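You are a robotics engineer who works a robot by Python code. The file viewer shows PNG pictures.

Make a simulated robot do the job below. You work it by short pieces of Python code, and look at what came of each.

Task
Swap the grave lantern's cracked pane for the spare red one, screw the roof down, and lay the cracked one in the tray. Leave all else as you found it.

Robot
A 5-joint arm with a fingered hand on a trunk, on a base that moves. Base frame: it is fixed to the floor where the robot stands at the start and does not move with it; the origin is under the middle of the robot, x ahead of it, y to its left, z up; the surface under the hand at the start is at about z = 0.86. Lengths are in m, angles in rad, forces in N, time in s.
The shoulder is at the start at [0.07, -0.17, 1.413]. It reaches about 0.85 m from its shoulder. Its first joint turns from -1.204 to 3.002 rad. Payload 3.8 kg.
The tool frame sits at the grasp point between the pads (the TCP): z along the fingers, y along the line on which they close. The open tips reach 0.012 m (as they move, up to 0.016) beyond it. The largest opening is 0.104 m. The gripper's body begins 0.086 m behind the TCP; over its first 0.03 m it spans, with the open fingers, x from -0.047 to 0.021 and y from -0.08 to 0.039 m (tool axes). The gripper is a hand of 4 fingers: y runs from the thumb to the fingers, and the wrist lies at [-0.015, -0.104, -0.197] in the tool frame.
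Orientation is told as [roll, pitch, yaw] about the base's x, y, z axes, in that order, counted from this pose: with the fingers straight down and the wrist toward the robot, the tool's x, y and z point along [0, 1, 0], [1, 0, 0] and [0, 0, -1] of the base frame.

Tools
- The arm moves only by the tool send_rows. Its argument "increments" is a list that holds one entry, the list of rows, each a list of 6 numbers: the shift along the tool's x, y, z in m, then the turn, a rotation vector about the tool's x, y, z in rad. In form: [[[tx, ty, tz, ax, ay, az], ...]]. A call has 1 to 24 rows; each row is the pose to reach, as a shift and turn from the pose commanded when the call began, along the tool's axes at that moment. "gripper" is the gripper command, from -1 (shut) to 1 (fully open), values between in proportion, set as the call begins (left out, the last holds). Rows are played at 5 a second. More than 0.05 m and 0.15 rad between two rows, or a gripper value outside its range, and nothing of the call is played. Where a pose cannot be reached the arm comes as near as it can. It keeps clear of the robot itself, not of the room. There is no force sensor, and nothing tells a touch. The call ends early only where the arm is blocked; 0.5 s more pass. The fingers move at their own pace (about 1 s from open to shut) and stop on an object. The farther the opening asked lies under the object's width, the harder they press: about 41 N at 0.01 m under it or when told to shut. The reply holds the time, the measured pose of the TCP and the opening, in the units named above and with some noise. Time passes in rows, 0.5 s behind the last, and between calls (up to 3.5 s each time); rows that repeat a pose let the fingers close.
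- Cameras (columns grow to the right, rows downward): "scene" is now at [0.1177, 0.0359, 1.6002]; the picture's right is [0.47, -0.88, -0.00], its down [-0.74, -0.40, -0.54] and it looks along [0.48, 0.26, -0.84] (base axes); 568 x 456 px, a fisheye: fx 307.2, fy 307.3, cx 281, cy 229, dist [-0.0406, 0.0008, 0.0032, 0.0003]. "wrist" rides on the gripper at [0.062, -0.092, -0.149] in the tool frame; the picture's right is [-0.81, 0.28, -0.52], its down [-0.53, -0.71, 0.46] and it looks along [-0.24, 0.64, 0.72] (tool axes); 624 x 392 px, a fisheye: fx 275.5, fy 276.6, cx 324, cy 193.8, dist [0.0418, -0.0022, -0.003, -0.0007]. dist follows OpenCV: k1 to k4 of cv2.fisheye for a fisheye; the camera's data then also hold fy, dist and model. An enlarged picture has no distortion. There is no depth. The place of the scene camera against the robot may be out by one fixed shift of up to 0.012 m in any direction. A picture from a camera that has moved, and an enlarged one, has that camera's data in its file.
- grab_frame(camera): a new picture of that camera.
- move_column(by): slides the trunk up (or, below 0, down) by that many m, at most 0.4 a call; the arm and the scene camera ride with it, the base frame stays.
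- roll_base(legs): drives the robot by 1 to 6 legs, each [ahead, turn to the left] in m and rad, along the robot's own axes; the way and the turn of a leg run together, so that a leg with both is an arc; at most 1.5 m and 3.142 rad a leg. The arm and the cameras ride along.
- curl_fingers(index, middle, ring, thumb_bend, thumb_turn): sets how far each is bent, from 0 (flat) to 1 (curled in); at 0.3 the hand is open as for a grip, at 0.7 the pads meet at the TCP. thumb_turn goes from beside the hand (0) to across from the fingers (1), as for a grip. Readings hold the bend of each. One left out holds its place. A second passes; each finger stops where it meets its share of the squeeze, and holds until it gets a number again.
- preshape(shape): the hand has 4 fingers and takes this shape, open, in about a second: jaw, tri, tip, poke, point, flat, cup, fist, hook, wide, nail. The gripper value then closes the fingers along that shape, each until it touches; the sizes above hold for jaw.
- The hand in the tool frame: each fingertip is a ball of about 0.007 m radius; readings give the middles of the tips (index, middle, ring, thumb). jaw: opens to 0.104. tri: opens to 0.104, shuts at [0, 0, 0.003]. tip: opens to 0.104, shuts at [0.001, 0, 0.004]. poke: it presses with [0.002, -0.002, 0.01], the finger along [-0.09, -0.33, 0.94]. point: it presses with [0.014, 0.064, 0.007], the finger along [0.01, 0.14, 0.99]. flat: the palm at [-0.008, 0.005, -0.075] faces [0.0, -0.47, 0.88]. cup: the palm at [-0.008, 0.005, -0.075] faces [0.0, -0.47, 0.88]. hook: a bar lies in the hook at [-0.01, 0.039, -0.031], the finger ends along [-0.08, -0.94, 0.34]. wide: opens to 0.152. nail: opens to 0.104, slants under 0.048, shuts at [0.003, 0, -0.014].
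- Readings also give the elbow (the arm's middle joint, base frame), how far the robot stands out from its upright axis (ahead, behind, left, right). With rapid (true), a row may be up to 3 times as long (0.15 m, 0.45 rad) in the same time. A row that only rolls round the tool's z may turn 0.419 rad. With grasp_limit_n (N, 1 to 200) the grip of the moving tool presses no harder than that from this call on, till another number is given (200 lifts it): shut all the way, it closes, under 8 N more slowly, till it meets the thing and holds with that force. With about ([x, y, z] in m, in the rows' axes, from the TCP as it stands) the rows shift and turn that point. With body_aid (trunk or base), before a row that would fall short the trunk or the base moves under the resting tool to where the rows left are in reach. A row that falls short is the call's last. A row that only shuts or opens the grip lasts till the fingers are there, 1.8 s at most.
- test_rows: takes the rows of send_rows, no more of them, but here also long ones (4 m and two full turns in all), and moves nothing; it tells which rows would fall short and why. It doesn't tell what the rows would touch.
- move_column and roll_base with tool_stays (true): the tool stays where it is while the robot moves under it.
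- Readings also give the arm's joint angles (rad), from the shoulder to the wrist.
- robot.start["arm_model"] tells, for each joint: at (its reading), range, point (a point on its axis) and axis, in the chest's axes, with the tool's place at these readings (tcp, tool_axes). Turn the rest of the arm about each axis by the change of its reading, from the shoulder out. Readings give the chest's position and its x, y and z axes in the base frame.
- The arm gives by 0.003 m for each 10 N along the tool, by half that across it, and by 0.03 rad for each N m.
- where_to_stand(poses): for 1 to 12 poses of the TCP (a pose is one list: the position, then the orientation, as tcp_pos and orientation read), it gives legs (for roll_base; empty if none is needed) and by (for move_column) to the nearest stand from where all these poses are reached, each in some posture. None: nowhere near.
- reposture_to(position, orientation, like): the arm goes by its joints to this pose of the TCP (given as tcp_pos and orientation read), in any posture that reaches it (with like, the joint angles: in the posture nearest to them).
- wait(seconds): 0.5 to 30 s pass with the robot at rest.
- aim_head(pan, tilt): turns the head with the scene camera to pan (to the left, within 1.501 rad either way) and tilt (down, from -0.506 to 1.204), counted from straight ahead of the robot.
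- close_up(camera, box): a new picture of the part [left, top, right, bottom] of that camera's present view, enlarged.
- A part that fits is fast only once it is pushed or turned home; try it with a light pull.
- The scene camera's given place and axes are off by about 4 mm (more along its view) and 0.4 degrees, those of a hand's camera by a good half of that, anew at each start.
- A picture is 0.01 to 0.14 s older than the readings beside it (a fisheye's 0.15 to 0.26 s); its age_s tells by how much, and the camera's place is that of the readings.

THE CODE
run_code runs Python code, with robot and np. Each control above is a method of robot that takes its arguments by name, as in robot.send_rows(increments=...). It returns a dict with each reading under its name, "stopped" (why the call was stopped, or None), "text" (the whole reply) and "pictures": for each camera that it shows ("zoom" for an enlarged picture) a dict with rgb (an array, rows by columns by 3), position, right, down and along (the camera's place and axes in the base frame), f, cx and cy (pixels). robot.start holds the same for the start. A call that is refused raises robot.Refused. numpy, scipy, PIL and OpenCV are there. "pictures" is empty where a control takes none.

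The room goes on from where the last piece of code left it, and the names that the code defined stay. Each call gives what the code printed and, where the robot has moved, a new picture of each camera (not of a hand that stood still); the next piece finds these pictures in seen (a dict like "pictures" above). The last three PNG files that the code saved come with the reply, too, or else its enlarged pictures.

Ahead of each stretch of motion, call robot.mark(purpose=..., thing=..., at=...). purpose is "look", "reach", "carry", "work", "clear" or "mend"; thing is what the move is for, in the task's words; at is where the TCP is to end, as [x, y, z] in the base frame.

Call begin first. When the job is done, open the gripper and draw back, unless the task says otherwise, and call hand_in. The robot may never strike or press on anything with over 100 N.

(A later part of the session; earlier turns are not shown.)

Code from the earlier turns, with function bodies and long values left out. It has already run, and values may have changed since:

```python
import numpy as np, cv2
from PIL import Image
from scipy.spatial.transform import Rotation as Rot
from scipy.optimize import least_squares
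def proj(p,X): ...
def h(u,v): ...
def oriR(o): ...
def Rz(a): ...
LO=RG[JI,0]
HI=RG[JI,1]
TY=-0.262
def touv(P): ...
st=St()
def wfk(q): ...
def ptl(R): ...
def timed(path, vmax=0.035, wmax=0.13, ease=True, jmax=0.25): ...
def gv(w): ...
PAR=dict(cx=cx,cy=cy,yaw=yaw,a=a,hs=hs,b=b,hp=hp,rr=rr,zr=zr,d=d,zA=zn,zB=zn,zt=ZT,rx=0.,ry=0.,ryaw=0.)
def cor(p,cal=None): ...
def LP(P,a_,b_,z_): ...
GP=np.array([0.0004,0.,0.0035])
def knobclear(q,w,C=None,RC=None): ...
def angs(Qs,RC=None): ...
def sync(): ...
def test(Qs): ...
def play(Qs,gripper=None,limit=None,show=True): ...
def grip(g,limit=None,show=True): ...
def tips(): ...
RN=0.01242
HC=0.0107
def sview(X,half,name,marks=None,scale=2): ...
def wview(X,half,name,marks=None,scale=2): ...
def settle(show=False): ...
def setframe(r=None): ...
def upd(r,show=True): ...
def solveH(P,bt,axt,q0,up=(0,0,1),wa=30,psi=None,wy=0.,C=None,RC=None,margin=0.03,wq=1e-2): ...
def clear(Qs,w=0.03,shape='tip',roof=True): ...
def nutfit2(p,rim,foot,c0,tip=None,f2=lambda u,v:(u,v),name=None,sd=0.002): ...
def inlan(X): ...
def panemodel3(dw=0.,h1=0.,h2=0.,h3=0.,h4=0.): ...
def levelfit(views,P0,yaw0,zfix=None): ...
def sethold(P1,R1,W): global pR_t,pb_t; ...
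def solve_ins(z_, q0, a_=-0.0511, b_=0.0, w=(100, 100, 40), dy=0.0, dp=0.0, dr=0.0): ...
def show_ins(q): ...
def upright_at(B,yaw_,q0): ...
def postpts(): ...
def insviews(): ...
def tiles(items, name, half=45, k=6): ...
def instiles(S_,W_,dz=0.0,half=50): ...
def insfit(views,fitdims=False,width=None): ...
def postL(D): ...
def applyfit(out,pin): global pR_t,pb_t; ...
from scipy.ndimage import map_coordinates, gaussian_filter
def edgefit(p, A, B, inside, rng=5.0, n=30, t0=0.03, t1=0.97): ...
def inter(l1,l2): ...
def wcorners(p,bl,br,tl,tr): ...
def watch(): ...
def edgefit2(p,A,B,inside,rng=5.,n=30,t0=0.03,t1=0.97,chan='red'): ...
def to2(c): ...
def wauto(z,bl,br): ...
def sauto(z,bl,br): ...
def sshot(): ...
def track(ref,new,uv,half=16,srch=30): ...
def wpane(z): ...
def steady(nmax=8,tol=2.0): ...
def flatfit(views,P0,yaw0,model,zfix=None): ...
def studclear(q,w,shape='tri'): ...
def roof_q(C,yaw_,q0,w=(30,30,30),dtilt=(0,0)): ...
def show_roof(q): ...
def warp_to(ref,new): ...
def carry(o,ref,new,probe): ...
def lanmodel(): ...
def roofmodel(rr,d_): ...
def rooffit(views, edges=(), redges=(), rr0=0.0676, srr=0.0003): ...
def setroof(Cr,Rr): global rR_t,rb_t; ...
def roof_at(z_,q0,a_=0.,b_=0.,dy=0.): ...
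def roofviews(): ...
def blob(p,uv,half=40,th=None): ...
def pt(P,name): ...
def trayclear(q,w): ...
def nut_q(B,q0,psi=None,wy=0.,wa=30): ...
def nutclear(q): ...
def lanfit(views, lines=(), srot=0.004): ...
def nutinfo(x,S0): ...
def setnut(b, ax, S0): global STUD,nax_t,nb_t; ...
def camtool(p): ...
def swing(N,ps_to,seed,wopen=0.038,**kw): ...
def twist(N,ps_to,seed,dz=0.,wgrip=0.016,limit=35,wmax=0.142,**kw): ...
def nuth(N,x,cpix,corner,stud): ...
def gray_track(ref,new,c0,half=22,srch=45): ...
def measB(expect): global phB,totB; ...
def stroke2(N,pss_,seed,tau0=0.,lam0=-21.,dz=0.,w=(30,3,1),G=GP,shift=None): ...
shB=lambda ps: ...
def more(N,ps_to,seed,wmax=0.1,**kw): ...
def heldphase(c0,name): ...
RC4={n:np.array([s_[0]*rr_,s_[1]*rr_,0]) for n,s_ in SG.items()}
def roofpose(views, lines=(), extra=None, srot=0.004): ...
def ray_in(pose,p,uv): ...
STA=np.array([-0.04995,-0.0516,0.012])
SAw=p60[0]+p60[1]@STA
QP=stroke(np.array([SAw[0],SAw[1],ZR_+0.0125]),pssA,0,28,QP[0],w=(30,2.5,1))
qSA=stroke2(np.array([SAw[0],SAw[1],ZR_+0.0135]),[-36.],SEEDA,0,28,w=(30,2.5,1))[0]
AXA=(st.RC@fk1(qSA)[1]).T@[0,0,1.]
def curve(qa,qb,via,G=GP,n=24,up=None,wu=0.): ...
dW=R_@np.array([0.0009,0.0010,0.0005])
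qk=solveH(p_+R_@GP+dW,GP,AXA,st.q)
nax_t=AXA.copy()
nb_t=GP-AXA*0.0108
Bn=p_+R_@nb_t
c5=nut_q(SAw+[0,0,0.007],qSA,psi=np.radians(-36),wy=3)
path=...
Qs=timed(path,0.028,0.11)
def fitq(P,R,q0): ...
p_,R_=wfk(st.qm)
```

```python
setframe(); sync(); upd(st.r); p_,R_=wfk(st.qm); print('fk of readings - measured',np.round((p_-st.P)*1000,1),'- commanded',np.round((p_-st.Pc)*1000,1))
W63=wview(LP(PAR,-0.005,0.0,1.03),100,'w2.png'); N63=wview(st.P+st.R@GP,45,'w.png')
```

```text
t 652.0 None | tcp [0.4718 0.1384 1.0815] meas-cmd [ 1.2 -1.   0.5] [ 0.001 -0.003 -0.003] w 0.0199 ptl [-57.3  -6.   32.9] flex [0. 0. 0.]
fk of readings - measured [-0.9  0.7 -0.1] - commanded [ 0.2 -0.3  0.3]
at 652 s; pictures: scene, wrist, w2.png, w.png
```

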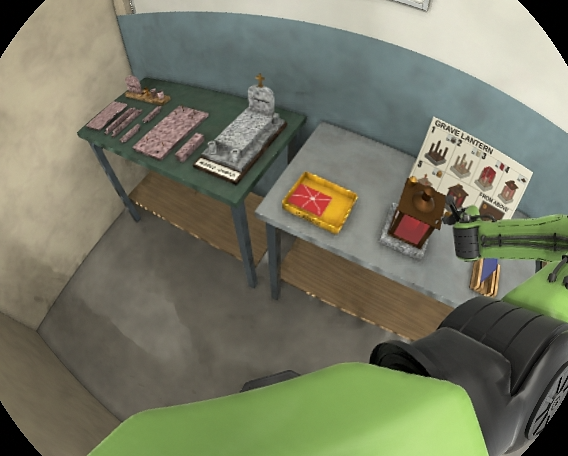

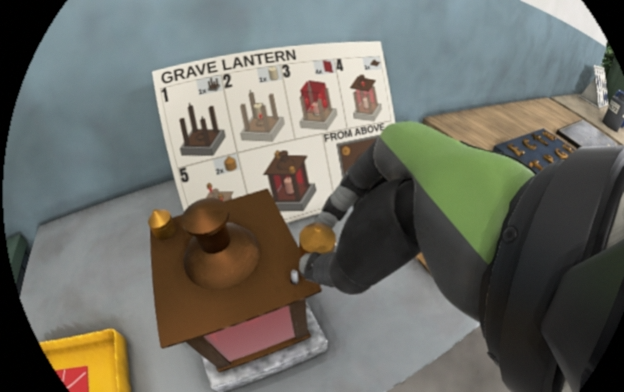

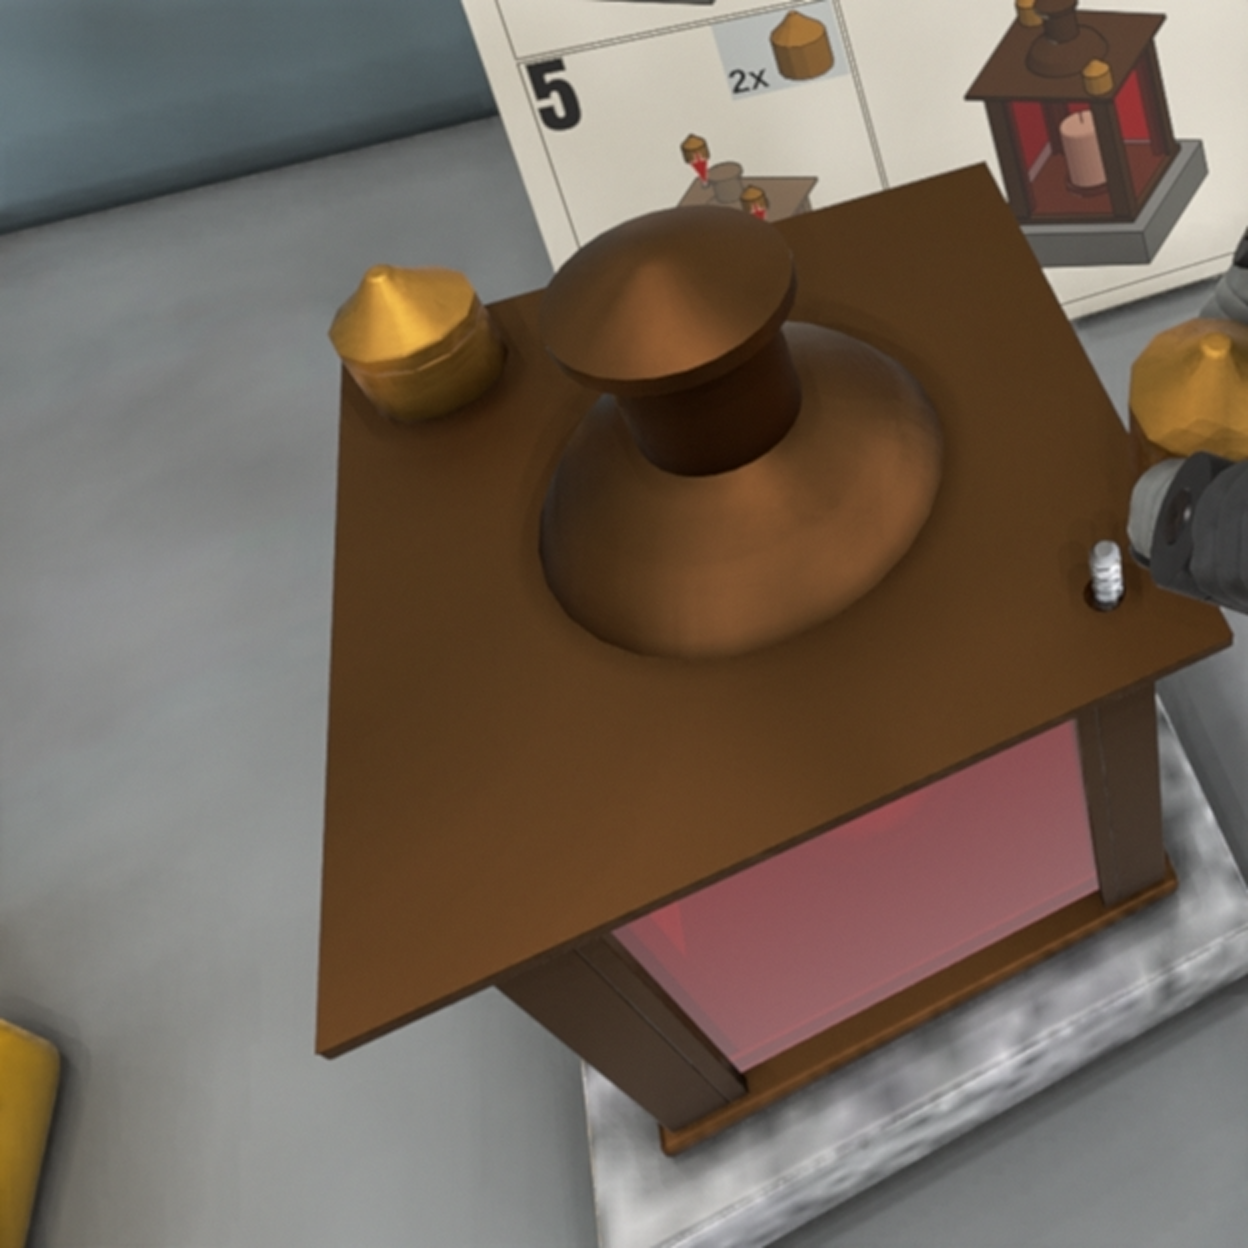

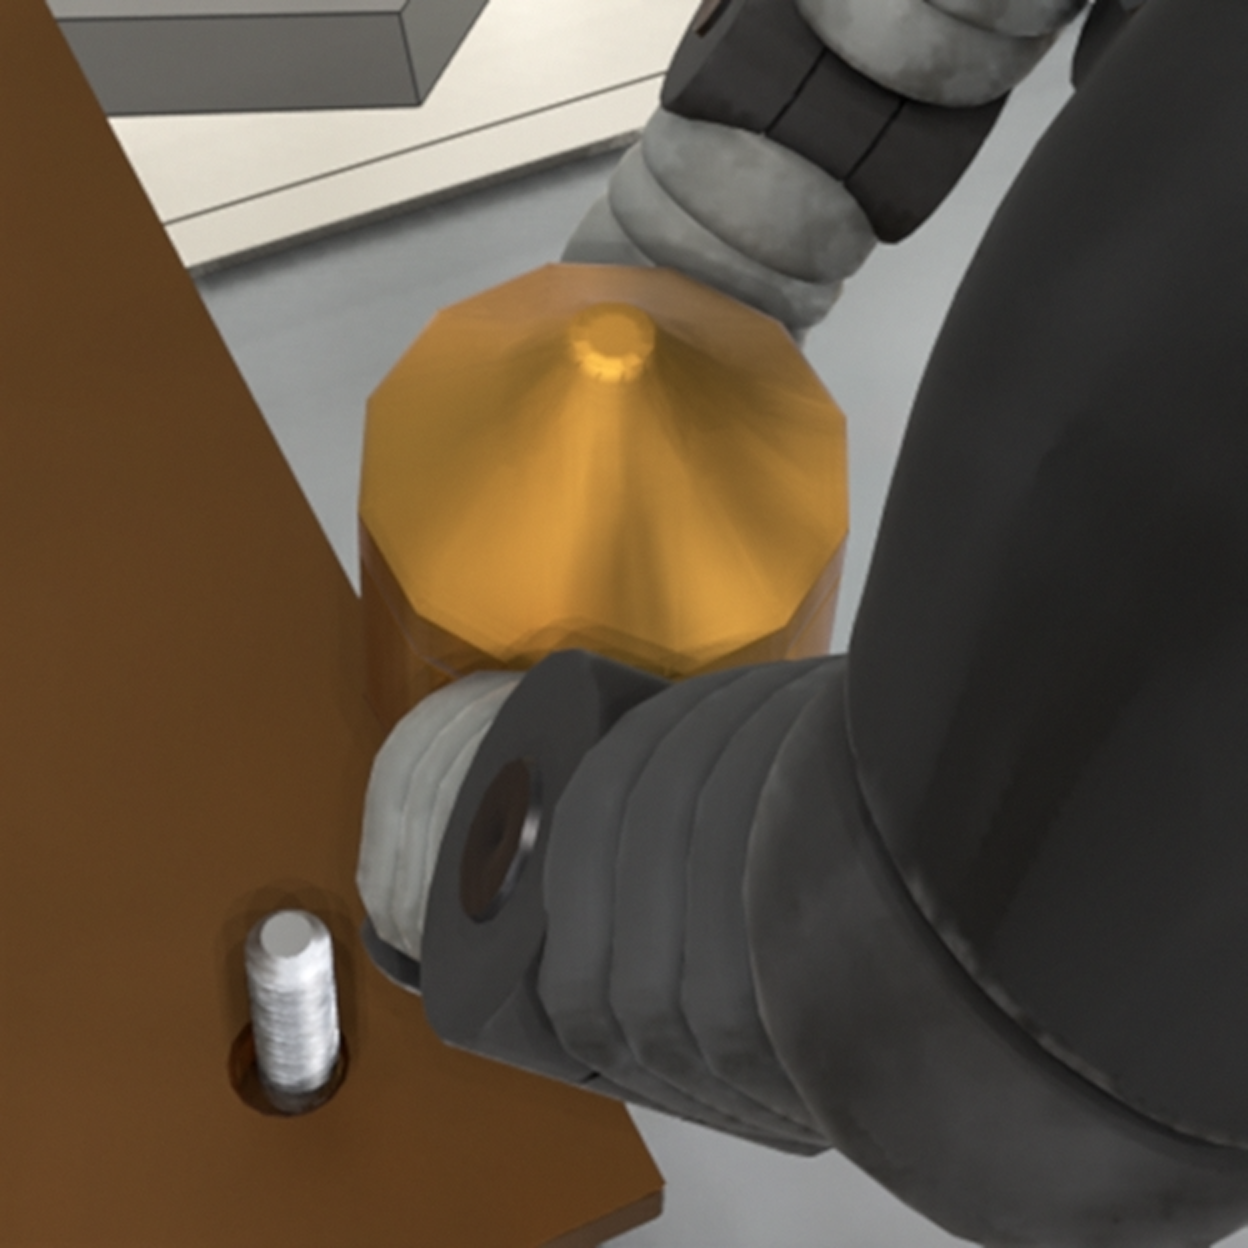

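```python
st.q=np.clip(st.qm,LO,HI)
print('fk',wfk(st.q)[0],st.Pc,st.P, Rot.from_matrix(wfk(st.q)[1]@st.Rc.T).as_rotvec())
print(list(RC4.keys()), RC4)
O,Rr=roofpose([(W63,{'fr':(985,162),'nr':(1233,635),'nl':(317,1046),'sa':(1105,548)}),(N63,{'sa':(286,934),'nr':(665,1183)})],extra={'sa':np.array(STA)})
S0=O+Rr@np.array(STA); print('stud tip',S0,SAw)
c=cor(N63); Pt=np.array(N63['rd']['tcp_pos']); Rt=oriR(N63['rd']['orientation'])
c0=Pt+Rt@(nb_t+nax_t*0.018); print(c0)
x=nutfit2(N63,[(550,263),(664,268),(782,323),(846,418),(849,529),(786,625),(415,612),(358,511),(366,402),(439,311)],[],c0,(613,334),f2=h,name='n63fit.png')
b,ax=nutinfo(x,S0); print(Rt.T@(b-Pt),nb_t,Rt.T@ax,nax_t)
```

```text
fk [0.4706 0.139  1.081 ] [0.4706 0.1394 1.081 ] [0.4718 0.1384 1.0815] [-0.007   0.0016  0.0044]
['nl', 'nr', 'fl', 'fr'] {'nl': array([-0.0675,  0.0675,  0.    ]), 'nr': array([-0.0675, -0.0675,  0.    ]), 'fl': array([0.0675, 0.0675, 0.    ]), 'fr': array([ 0.0675, -0.0675,  0.    ])}
roof [ 2.3  1.4 -0.3  4.5 -1.1 -1.5] res [ 2.1 -0.2  0.5 -0.7  0.2  1.3 -1.3  0.8  1.3 -0.7 -1.6  0.1] sd [0.1 0.1 0.2 2.  2.  1.1]
stud tip [0.4869 0.154  1.0422] [0.4846 0.1526 1.0427]
[0.4731 0.1398 1.0859]
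rim [0.4739 0.1414 1.0873] tilt [-2.1 -5.2] phase -11.8 res 4.0
bottom-stud mm [-11.4  -13.3   27.23] radial -0.07 tangential -17.52 axis at grip in tool [ 1.79 -0.97  4.26] grip over bottom 9.4
[-0.0029 -0.0012  0.0125] [-0.005  -0.      0.0129] [ 0.4947  0.0258 -0.8687] [ 0.4966  0.0027 -0.868 ]
at 652 s; pictures: n63fit.png
```

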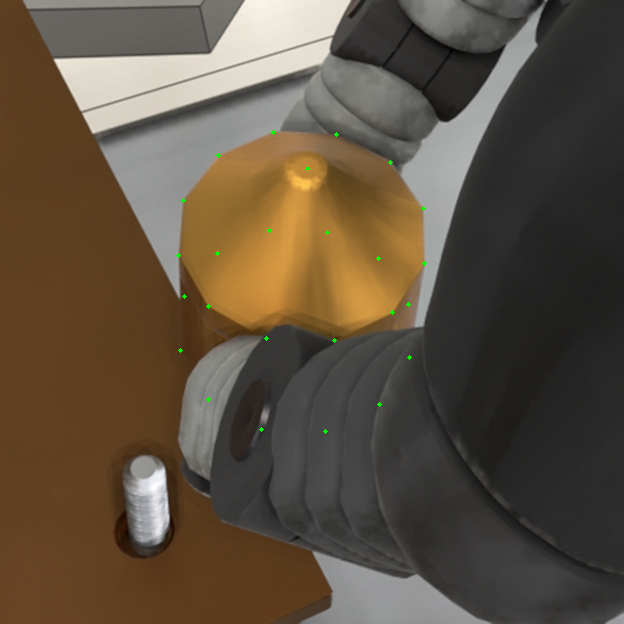

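```python
nb_t=np.array([-0.0035,-0.001,0.0126]); nax_t=np.array([0.4955,0.015,-0.8685]); nax_t/=np.linalg.norm(nax_t)
SAw=np.array([0.4860,0.1535,1.0425])
qh=nut_q(SAw+[0,0,0.007],QP[7]); p,R=wfk(qh); print(qh,np.degrees(ptl(R)),R@nax_t,p+R@nb_t)
p0,R0_=wfk(st.q); b0=p0+R0_@nb_t; print(b0)
q_start=np.clip(st.q,LO+0.016,HI-0.016)
path=curve(q_start,qh,[ (b0+SAw+[0,0,0.007])/2+[0,0,0.006] ],G=nb_t,up=nax_t,wu=1.0)
for q in path[::2]:
    p,R=wfk(q); print(np.round(q,2),p+R@nb_t,np.round(np.degrees(ptl(R))),np.round(R@nax_t,2),'%.3f %.3f'%(knobclear(q,0.02),nutclear(q)))
Qs=timed(path,vmax=0.02,wmax=0.1,jmax=0.12); print(len(Qs),test(Qs),clear(path,0.02))
```

```text
[-0.1058  0.8202  1.7598 -1.6822  2.3904] [-91.7101  -0.8595  29.7058] [-0.  0.  1.] [0.486  0.1535 1.0495]
[0.4739 0.1408 1.0685]
[-0.92  1.56  1.92 -1.06  2.99] [0.4734 0.1406 1.068 ] [-56.  -7.  32.] [-0.09  0.06  0.99] 0.062 0.029
[-0.83  1.46  1.92 -1.06  2.88] [0.4752 0.1424 1.0676] [-57.  -6.  33.] [-0.1   0.04  0.99] 0.059 0.029
[-0.74  1.36  1.92 -1.09  2.78] [0.4769 0.1441 1.067 ] [-59.  -6.  34.] [-0.11  0.04  0.99] 0.057 0.028
[-0.65  1.26  1.92 -1.15  2.67] [0.4784 0.1456 1.0662] [-62.  -6.  34.] [-0.11  0.04  0.99] 0.054 0.027
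[-0.55  1.16  1.91 -1.23  2.58] [0.4797 0.1469 1.0652] [-66.  -6.  34.] [-0.11  0.05  0.99] 0.051 0.026
[-0.45  1.07  1.91 -1.34  2.51] [0.4808 0.148  1.0641] [-70.  -6.  34.] [-0.1   0.05  0.99] 0.048 0.025
[-0.36  1.    1.89 -1.43  2.46] [0.4818 0.149  1.0628] [-76.  -5.  34.] [-0.08  0.05  1.  ] 0.045 0.024
[-0.28  0.94  1.87 -1.52  2.42] [0.4828 0.15   1.0611] [-80.  -4.  33.] [-0.06  0.05  1.  ] 0.042 0.022
[-0.22  0.9   1.84 -1.59  2.4 ] [0.4836 0.151  1.0593] [-84.  -3.  32.] [-0.04  0.04  1.  ] 0.040 0.020
[-0.17  0.87  1.81 -1.63  2.39] [0.4844 0.1518 1.0571] [-87.  -2.  31.] [-0.02  0.03  1.  ] 0.037 0.018
[-0.14  0.85  1.79 -1.66  2.39] [0.4851 0.1525 1.0548] [-89.  -2.  30.] [-0.01  0.02  1.  ] 0.034 0.016
[-0.12  0.83  1.78 -1.67  2.39] [0.4856 0.1531 1.0522] [-91.  -1.  30.] [-0.01  0.01  1.  ] 0.032 0.013
[-0.11  0.82  1.76 -1.68  2.39] [0.486  0.1535 1.0495] [-92.  -1.  30.] [-0.  0.  1.] 0.030 0.010
10 every row is in reach {'lantern': 0.02, 'rack': 0.197, 'card': 0.297, 'table': 0.191}
at 652 s; pictures: scene, wrist
```

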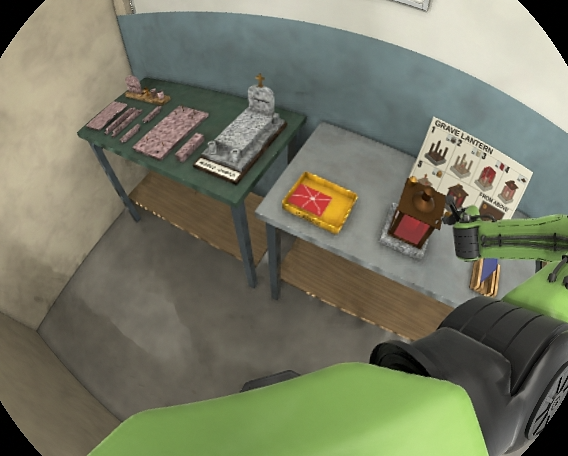

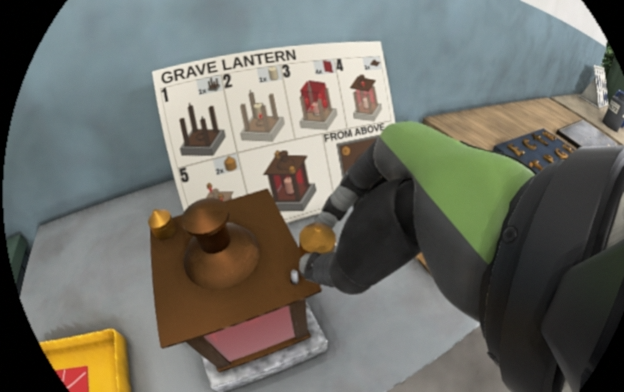

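```python
robot.mark(purpose="carry",thing="roof nut",at=[float(v) for v in wfk(qh)[0]])
play(Qs); settle(True); print(st.qm,st.q)
W64=wview(LP(PAR,0,0,PAR['zr']),110,'w64.png')
N64=wview(SAw+[0,0,0.008],45,'n64.png')
```

```text
t 654.4 None | tcp [0.4831 0.1515 1.0619] meas-cmd [ 0.3 -1.3 -0.3] [-0.002  0.003  0.006] w 0.0198 ptl [-91.4  -1.   29.6] flex [1.  1.  1.4]
t 654.9 None | tcp [0.4831 0.1514 1.062 ] meas-cmd [ 0.3 -1.4 -0.2] [-0.004  0.002  0.004] w 0.0195 ptl [-91.5  -1.1  29.6] flex [1.  1.  1.4]
[-0.11   0.822  1.759 -1.679  2.388] [-0.1058  0.8202  1.7598 -1.6822  2.3904]
at 655 s; pictures: scene, wrist, w64.png, n64.png
```

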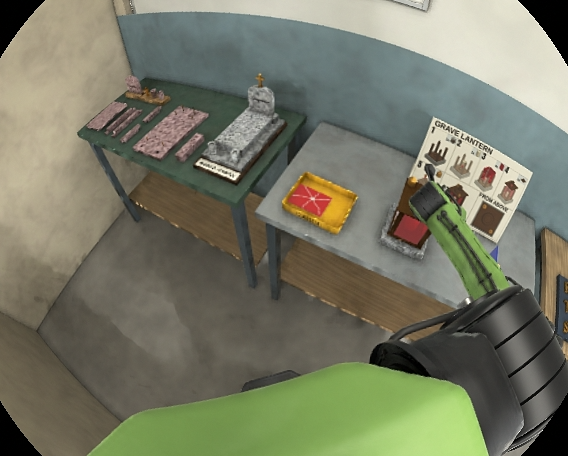

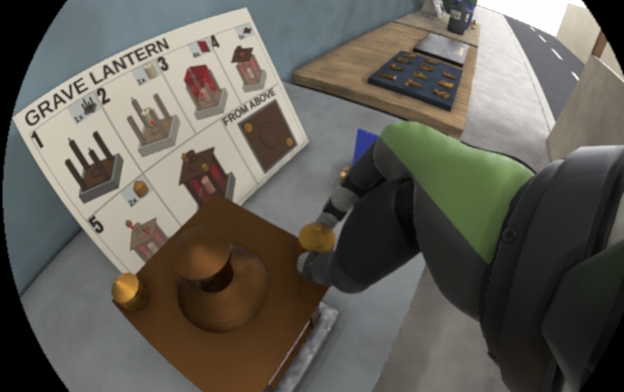

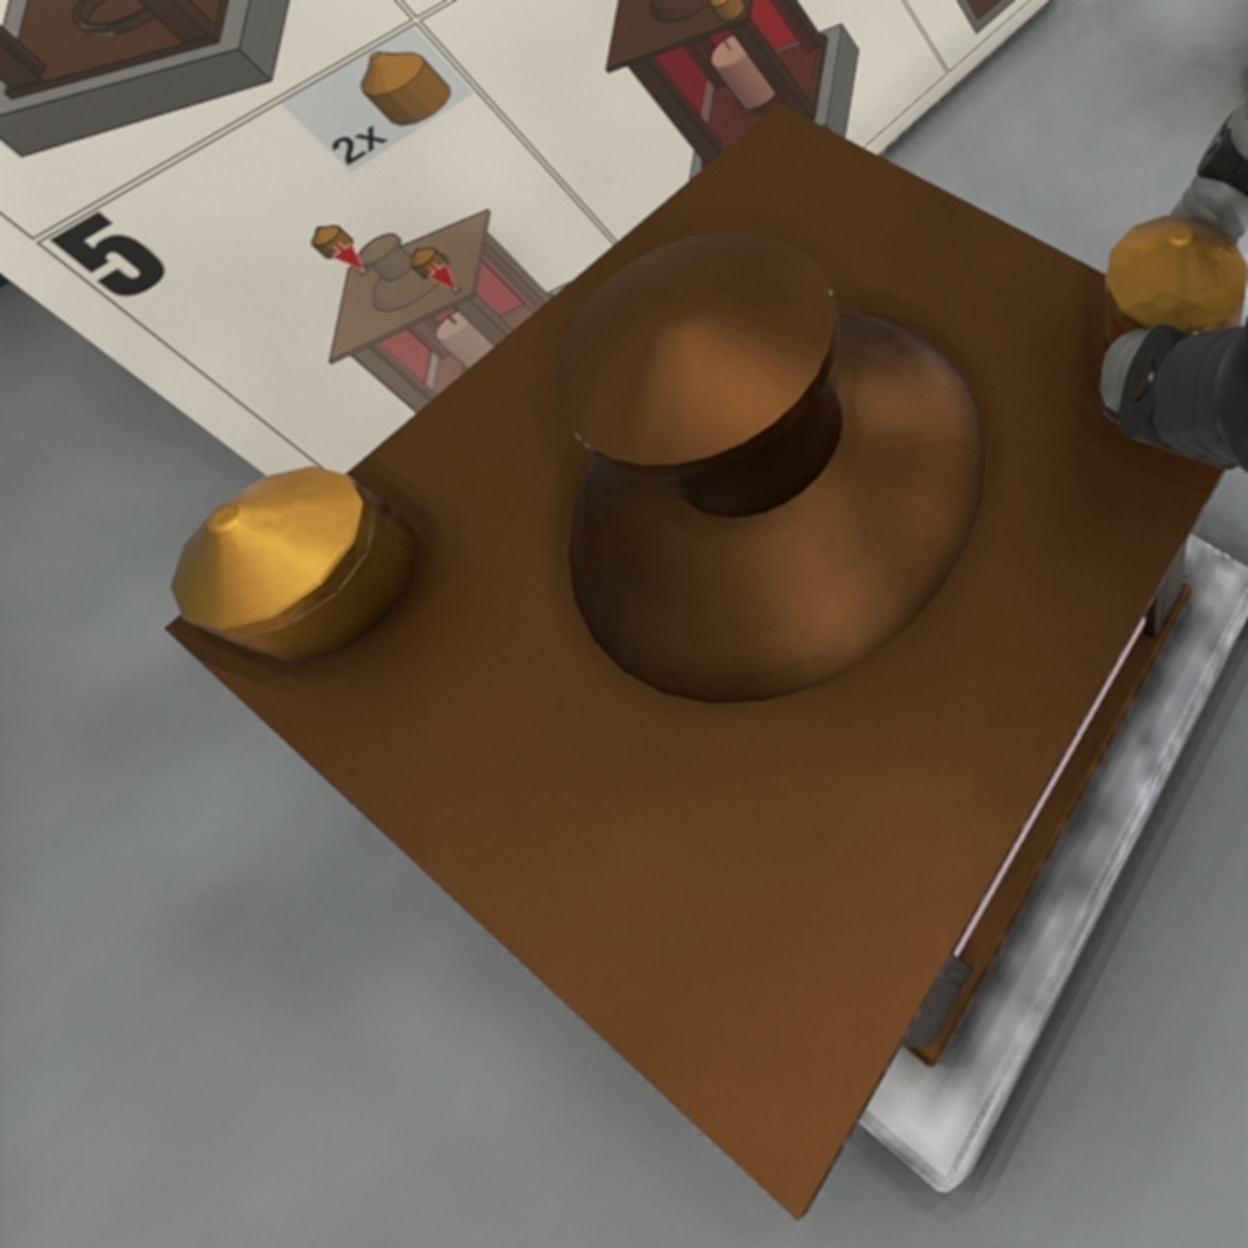

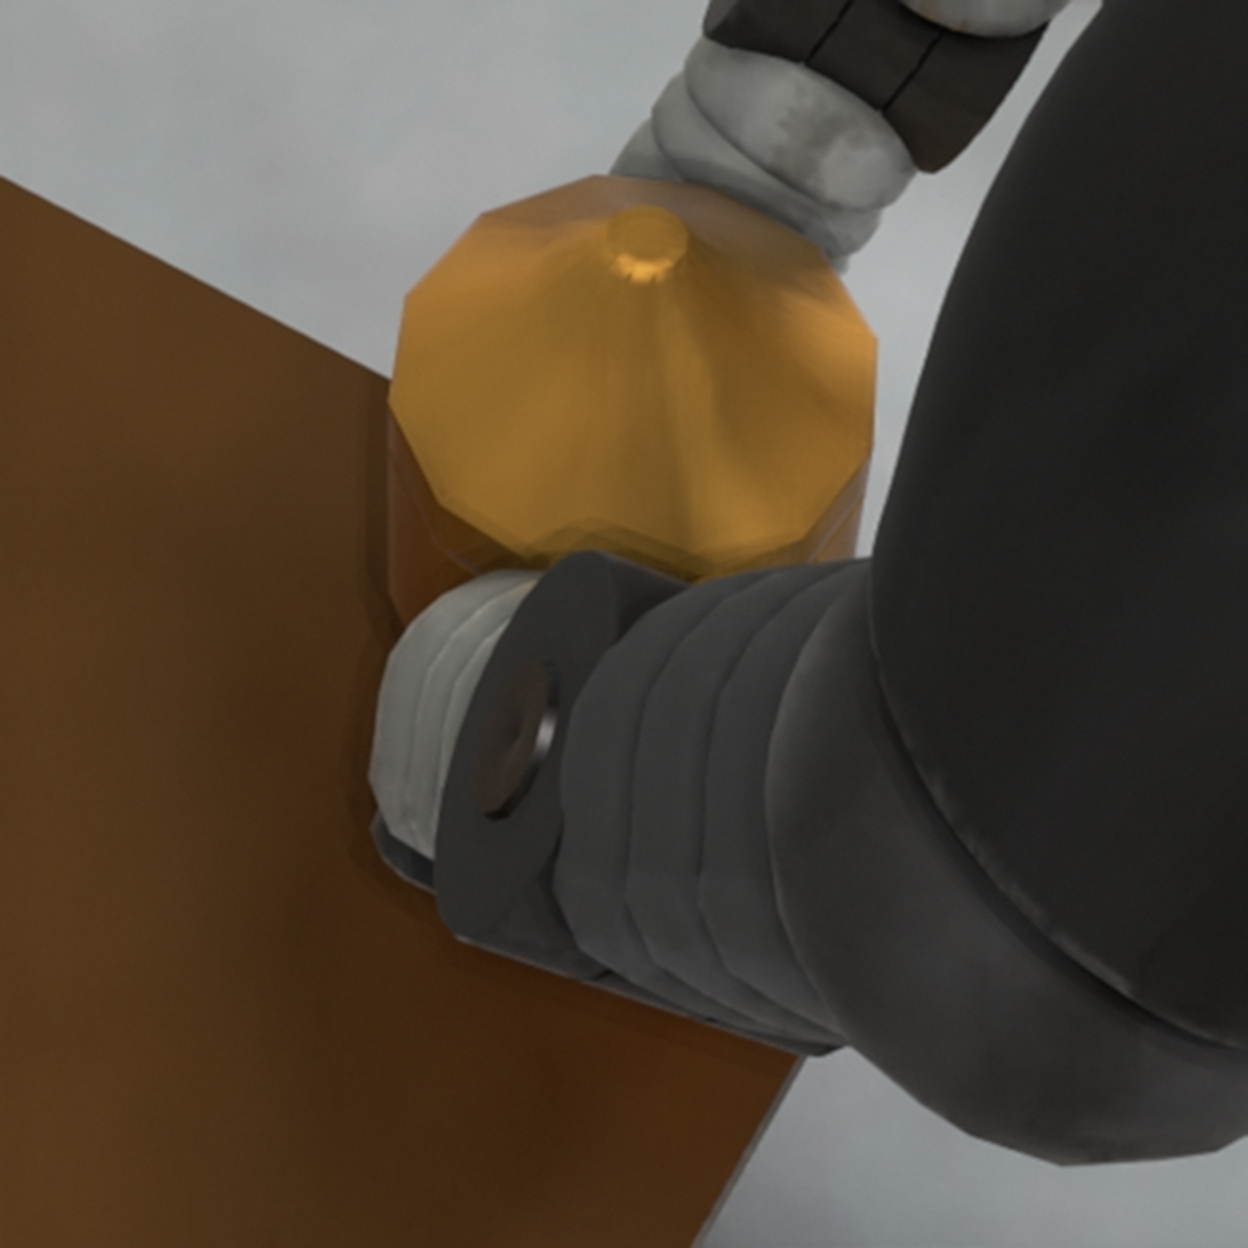

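```python
O,Rr=roofpose([(W64,{'fl':(166,628),'fr':(778,106),'nl':(800,1219)}),(N64,{})],lines=[(0,'fr','nr',(1105,273)),(0,'nl','nr',(1220,473)),(1,'fr','nr',(0,176)),(1,'fr','nr',(388,379)),(1,'nl','nr',(803,1058)),(1,'nl','nr',(692,1247))])
S0=O+Rr@(np.array(STA)*[1,1,0]); print('stud base',S0,SAw)
c=cor(N64); Pt=np.array(N64['rd']['tcp_pos']); Rt=oriR(N64['rd']['orientation'])
c0=Pt+Rt@(nb_t+nax_t*0.018); print(c0)
x=nutfit2(N64,[(598,175),(483,213),(406,298),(389,398),(437,500),(806,542),(872,448),(877,340),(820,243),(712,187)],[],c0,(648,233),f2=h,name='n64fit.png')
b,ax=nutinfo(x,S0); print(Rt.T@(b-Pt),nb_t,Rt.T@ax,nax_t)
```

```text
roof [ 1.8  2.7 -2.2  1.4  0.2 -1.7] res [-0.1  0.2  3.1 -2.   0.7  1.  -0.9 -3.4 -0.4  0.1  3.2 -1.2] sd [0.  0.1 0.1 2.3 1.6 0.7]
stud base [0.4865 0.1553 1.0285] [0.486  0.1535 1.0425]
[0.4863 0.1521 1.0673]
rim [0.4867 0.153  1.0666] tilt [ 2.6 -0.3] phase 9.9 res 2.7
bottom-stud mm [ 0.29 -1.5  20.17] radial 1.53 tangential -0.04 axis at grip in tool [ 1.77 -2.08  4.11] grip over bottom 10.6
[-0.0034 -0.0028  0.0134] [-0.0035 -0.001   0.0126] [ 0.4902  0.0649 -0.8692] [ 0.4955  0.015  -0.8685]
at 655 s; pictures: n64fit.png
```

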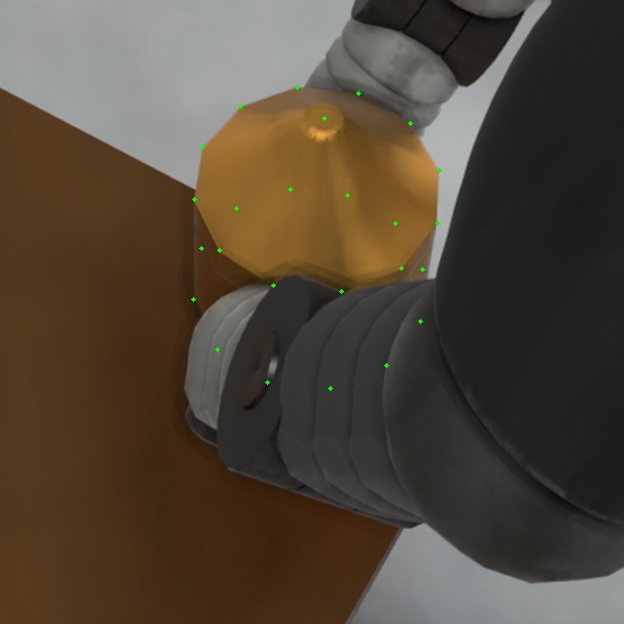

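```python
def edgepts(p,A,B,n=12,srch=4,sig=1.0,t0=.15,t1=.85):
    im=np.asarray(p['rgb']).astype(float); im=gaussian_filter(im,(sig,sig,0)); A=np.array(A,float);B=np.array(B,float); t=(B-A)/np.linalg.norm(B-A); nn=np.array([t[1],-t[0]]); out=[]
    s=np.arange(-srch,srch+.01,.25)
    for f in np.linspace(t0,t1,n):
        P_=A+(B-A)*f; prof=0
        for k in (-1.5,0,1.5):
            S=P_+k*t+s[:,None]*nn; prof=prof+np.stack([map_coordinates(im[...,c_],S.T[::-1],order=1,mode='nearest') for c_ in range(3)],1)/3
        g=np.linalg.norm(np.gradient(prof,s,axis=0),axis=1); g=gaussian_filter(g,2); i=g.argmax()
        if 0<i<len(s)-1:
            d=.5*(g[i-1]-g[i+1])/(g[i-1]-2*g[i]+g[i+1]); out.append(np.r_[P_+(s[i]+d*.25)*nn,g[i]])
    return np.array(out).reshape(-1,3)
def nutedge(p,x,tip,skip=(),name=None,gmin=3,c0=None):
    c_=cor(p); x=np.array(x); c0=x[:3].copy() if c0 is None else c0
    def verts(x):
        Rt_=Rot.from_rotvec([x[4],x[5],0]).as_matrix(); an=x[3]+np.arange(13)*np.pi/6; V=np.c_[RN*np.cos(an),RN*np.sin(an),np.zeros(13)]
        return proj(c_,V@Rt_.T+x[:3]),proj(c_,x[:3]+Rt_@[0,0,HC])
    for it in range(3):
        U,T=verts(x); E=[edgepts(p,U[i],U[i+1],8,3) for i in range(12)]; E=[e[e[:,2]>gmin] for e in E]
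        E=[e[[not skip(u,v) for u,v,_ in e]] if (skip and len(e)) else e for e in E]
        def f(x):
            U,T=verts(x); o=[]
            for i,e in enumerate(E):
                t=(U[i+1]-U[i])/np.linalg.norm(U[i+1]-U[i]); w_=e[:,:2]-U[i]; o+=list((t[0]*w_[:,1]-t[1]*w_[:,0])/.5)
            return np.r_[o,(T-np.array(h(*tip)))/.5,(x[:3]-c0)/.003]
        s=least_squares(f,x,x_scale=[1e-3]*3+[.05]*3,loss='soft_l1'); x=s.x
    print('rim',x[:3],'tilt',np.round(np.degrees(x[4:6]),1),'phase %.1f'%(((np.degrees(x[3]-PAR['yaw'])+15)%30)-15),'rms %.2f'%(np.sqrt((s.fun[:-5]**2).mean())*.5),'tipres',np.round(s.fun[-5:-3]*.5,1),[len(e) for e in E])
    if name:
        im2=np.asarray(Image.fromarray(np.asarray(p['rgb']).astype(np.uint8)).resize((1248,1248),Image.BICUBIC)).copy(); U,T=verts(x)
        for u,v in list(U)+[T]: cv2.circle(im2,(int(round(u*2+.5)),int(round(v*2+.5))),2,(0,255,0),-1)
        for e in E:
            for u,v,_ in e: cv2.circle(im2,(int(round(u*2+.5)),int(round(v*2+.5))),1,(255,0,255),-1)
        Image.fromarray(im2[100:800,300:1000]).save(name)
    return x
x64=nutedge(N64,x,(648,233),skip=lambda u,v:v>270 and 250<u<390,name='e64.png'); b,ax=nutinfo(x64,S0); print(Rt.T@(b-Pt),Rt.T@ax)
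def roofedge(views,O,Rr,segs,srot=0.004):
    # segs: (view, corner a, corner b, from, to)
    O0=LP(PAR,-0.0008,0.0006,PAR['zr']); Rl=Rz(PAR['yaw']+PAR['ryaw']); cams=[cor(p) for p in views]
    y=np.r_[O-O0,Rot.from_matrix(Rr@Rl.T).as_rotvec()]
    def T(X,y): return O0+y[:3]+Rot.from_rotvec(y[3:6]).apply(Rl@np.array(X))
    def ends(sg,y):
        j,a,b_,f0,f1=sg; return [np.array(proj(cams[j],T(RC4[a]*(1-f)+RC4[b_]*f,y))) for f in (f0,f1)]
    for it in range(2):
        E=[edgepts(views[sg[0]],*ends(sg,y),n=12,srch=4,t0=0,t1=1) for sg in segs]
        def f(y):
            o=[]
            for sg,e in zip(segs,E):
                a,b_=ends(sg,y); t=(b_-a)/np.linalg.norm(b_-a); w_=e[:,:2]-a; o+=list((t[0]*w_[:,1]-t[1]*w_[:,0])/.5)
            return np.r_[o,y[:3]/.005,y[3:5]/srot,y[5]/.01]
        s=least_squares(f,y,x_scale=1e-3,loss='soft_l1'); y=s.x
    k=0; rs=[]
    for e in E: rs.append(np.round(s.fun[k:k+len(e)].mean()*.5,2)); k+=len(e)
    print('roof',np.round(y*1000,1),'rms %.2f'%(np.sqrt((s.fun[:-6]**2).mean())*.5),rs)
    return T([0,0,0],y),Rot.from_rotvec(y[3:6]).as_matrix()@Rl
segs=[(0,'fl','nl',.03,.97),(0,'fl','fr',.3,.95),(0,'fr','nr',.03,.6),(0,'nl','nr',.02,.12),(0,'nl','nr',.8,.88),(1,'fr','nr',.35,.58)]
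for sr in (0.004,0.02):
    O2,R2=roofedge([W64,N64],O,Rr,segs,sr); S2=O2+R2@(np.array(STA)*[1,1,0]); print(S2); nutinfo(x64,S2)
```

```text
rim [0.4868 0.1527 1.066 ] tilt [ 1.8 -0.4] phase 10.0 rms 0.46 tipres [-0.4  4.2] [8, 5, 0, 1, 7, 8, 8, 7, 8, 8, 8, 8]
bottom-stud mm [ 0.45 -2.07 19.54] radial 2.12 tangential -0.01 axis at grip in tool [ 1.86 -1.64  4.22] grip over bottom 11.2
[-0.0036 -0.0022  0.014 ] [ 0.4878  0.0504 -0.8715]
roof [ 1.7  2.9 -1.9 -3.1 -4.1 -1.8] rms 0.96 [np.float64(-0.1), np.float64(-0.18), np.float64(0.27), np.float64(0.12), np.float64(0.15), np.float64(-0.63)]
[0.4864 0.1556 1.0287]
bottom-stud mm [ 0.56 -2.33 19.29] radial 2.39 tangential 0.04 axis at grip in tool [ 1.86 -1.64  4.22] grip over bottom 11.2
roof [ 1.8  2.9 -2.  -5.2 -4.3 -2. ] rms 0.91 [np.float64(-0.08), np.float64(-0.14), np.float64(0.29), np.float64(0.11), np.float64(0.14), np.float64(-0.58)]
[0.4864 0.1556 1.0287]
bottom-stud mm [ 0.53 -2.37 19.3 ] radial 2.43 tangential 0.01 axis at grip in tool [ 1.86 -1.64  4.22] grip over bottom 11.2
at 655 s; pictures: e64.png
```

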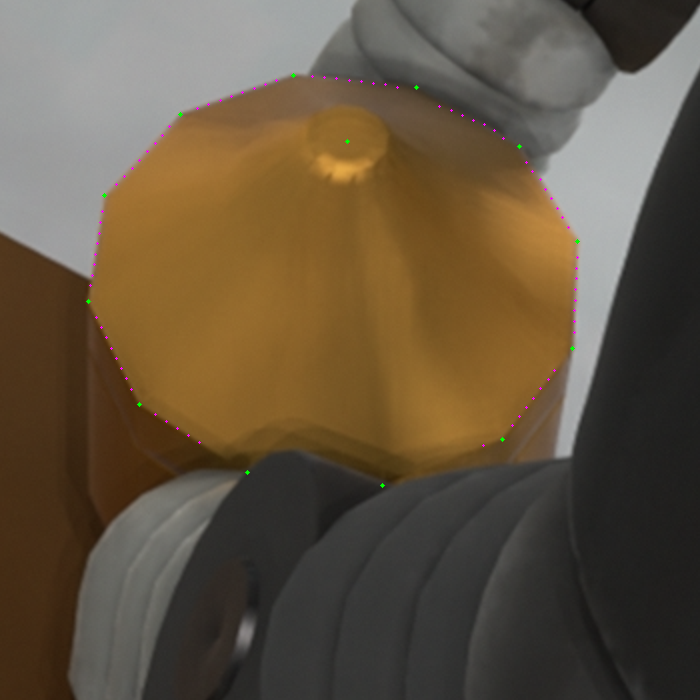

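```python
print(tips())
b,ax=nutinfo(x64,S2); Ncur=N64; setnut(b,ax,S2)
def nutto(hh,dxy=(0,0),n=4,show=True):
    p,R=wfk(st.q); b0=p+R@nb_t; B=STUD+[dxy[0],dxy[1],hh]; Qs=[]; q=st.q
    qe=nut_q(B,st.q)
    for f in np.linspace(0,1,n+1)[1:]:
        Qs.append(st.q+(qe-st.q)*f)
    print('to',np.round(qe,3),np.round(np.degrees(ptl(wfk(qe)[1])),1),wfk(qe)[1]@nax_t); return Qs
Qs=nutto(0.0142,n=3); print(test(Qs),clear(Qs,0.02))
```

```text
index [0.0003 0.0155 0.0041] thumb [ 0.0031 -0.0158  0.0027] mid [ 0.0017 -0.0002  0.0034]
bottom-stud mm [ 0.53 -2.37 19.3 ] radial 2.43 tangential 0.01 axis at grip in tool [ 1.86 -1.64  4.22] grip over bottom 11.2
stud (commanded terms) [0.4861 0.157  1.0289]
to [-0.187  0.859  1.792 -1.56   2.333] [-82.7  -2.7  29.3] [ 0. -0.  1.]
every row is in reach {'lantern': 0.015, 'rack': 0.208, 'card': 0.294, 'table': 0.186}
at 655 s; pictures: scene, wrist
```

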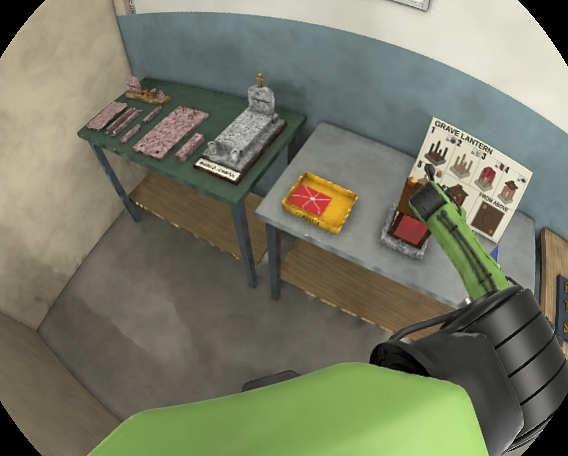

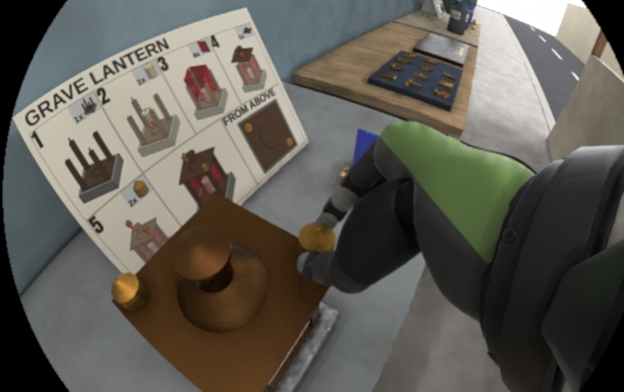

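```python
play(Qs); settle(True); settle(True)
W65=wview(LP(PAR,0,0,PAR['zr'])+[0,-0.008,0],122,'w65.png')
N65=wview(SAw+[0,0,0.008],45,'n65.png')
```

```text
t 656.0 None | tcp [0.4823 0.1543 1.0562] meas-cmd [-0.3 -0.7 -1. ] [ 0.002 -0.002  0.003] w 0.0213 ptl [-82.5  -2.6  29.5] flex [0.8 1.  1.4]
t 656.5 None | tcp [0.4824 0.1544 1.0563] meas-cmd [-0.2 -0.6 -0.9] [-0.    -0.001  0.004] w 0.0193 ptl [-82.4  -2.7  29.4] flex [0.9 1.  1.4]
t 657.0 None | tcp [0.4825 0.1545 1.0562] meas-cmd [-0.1 -0.5 -1. ] [-0.    -0.001  0.004] w 0.0199 ptl [-82.4  -2.7  29.4] flex [1.  1.  1.4]
at 657 s; pictures: scene, wrist, w65.png, n65.png
```

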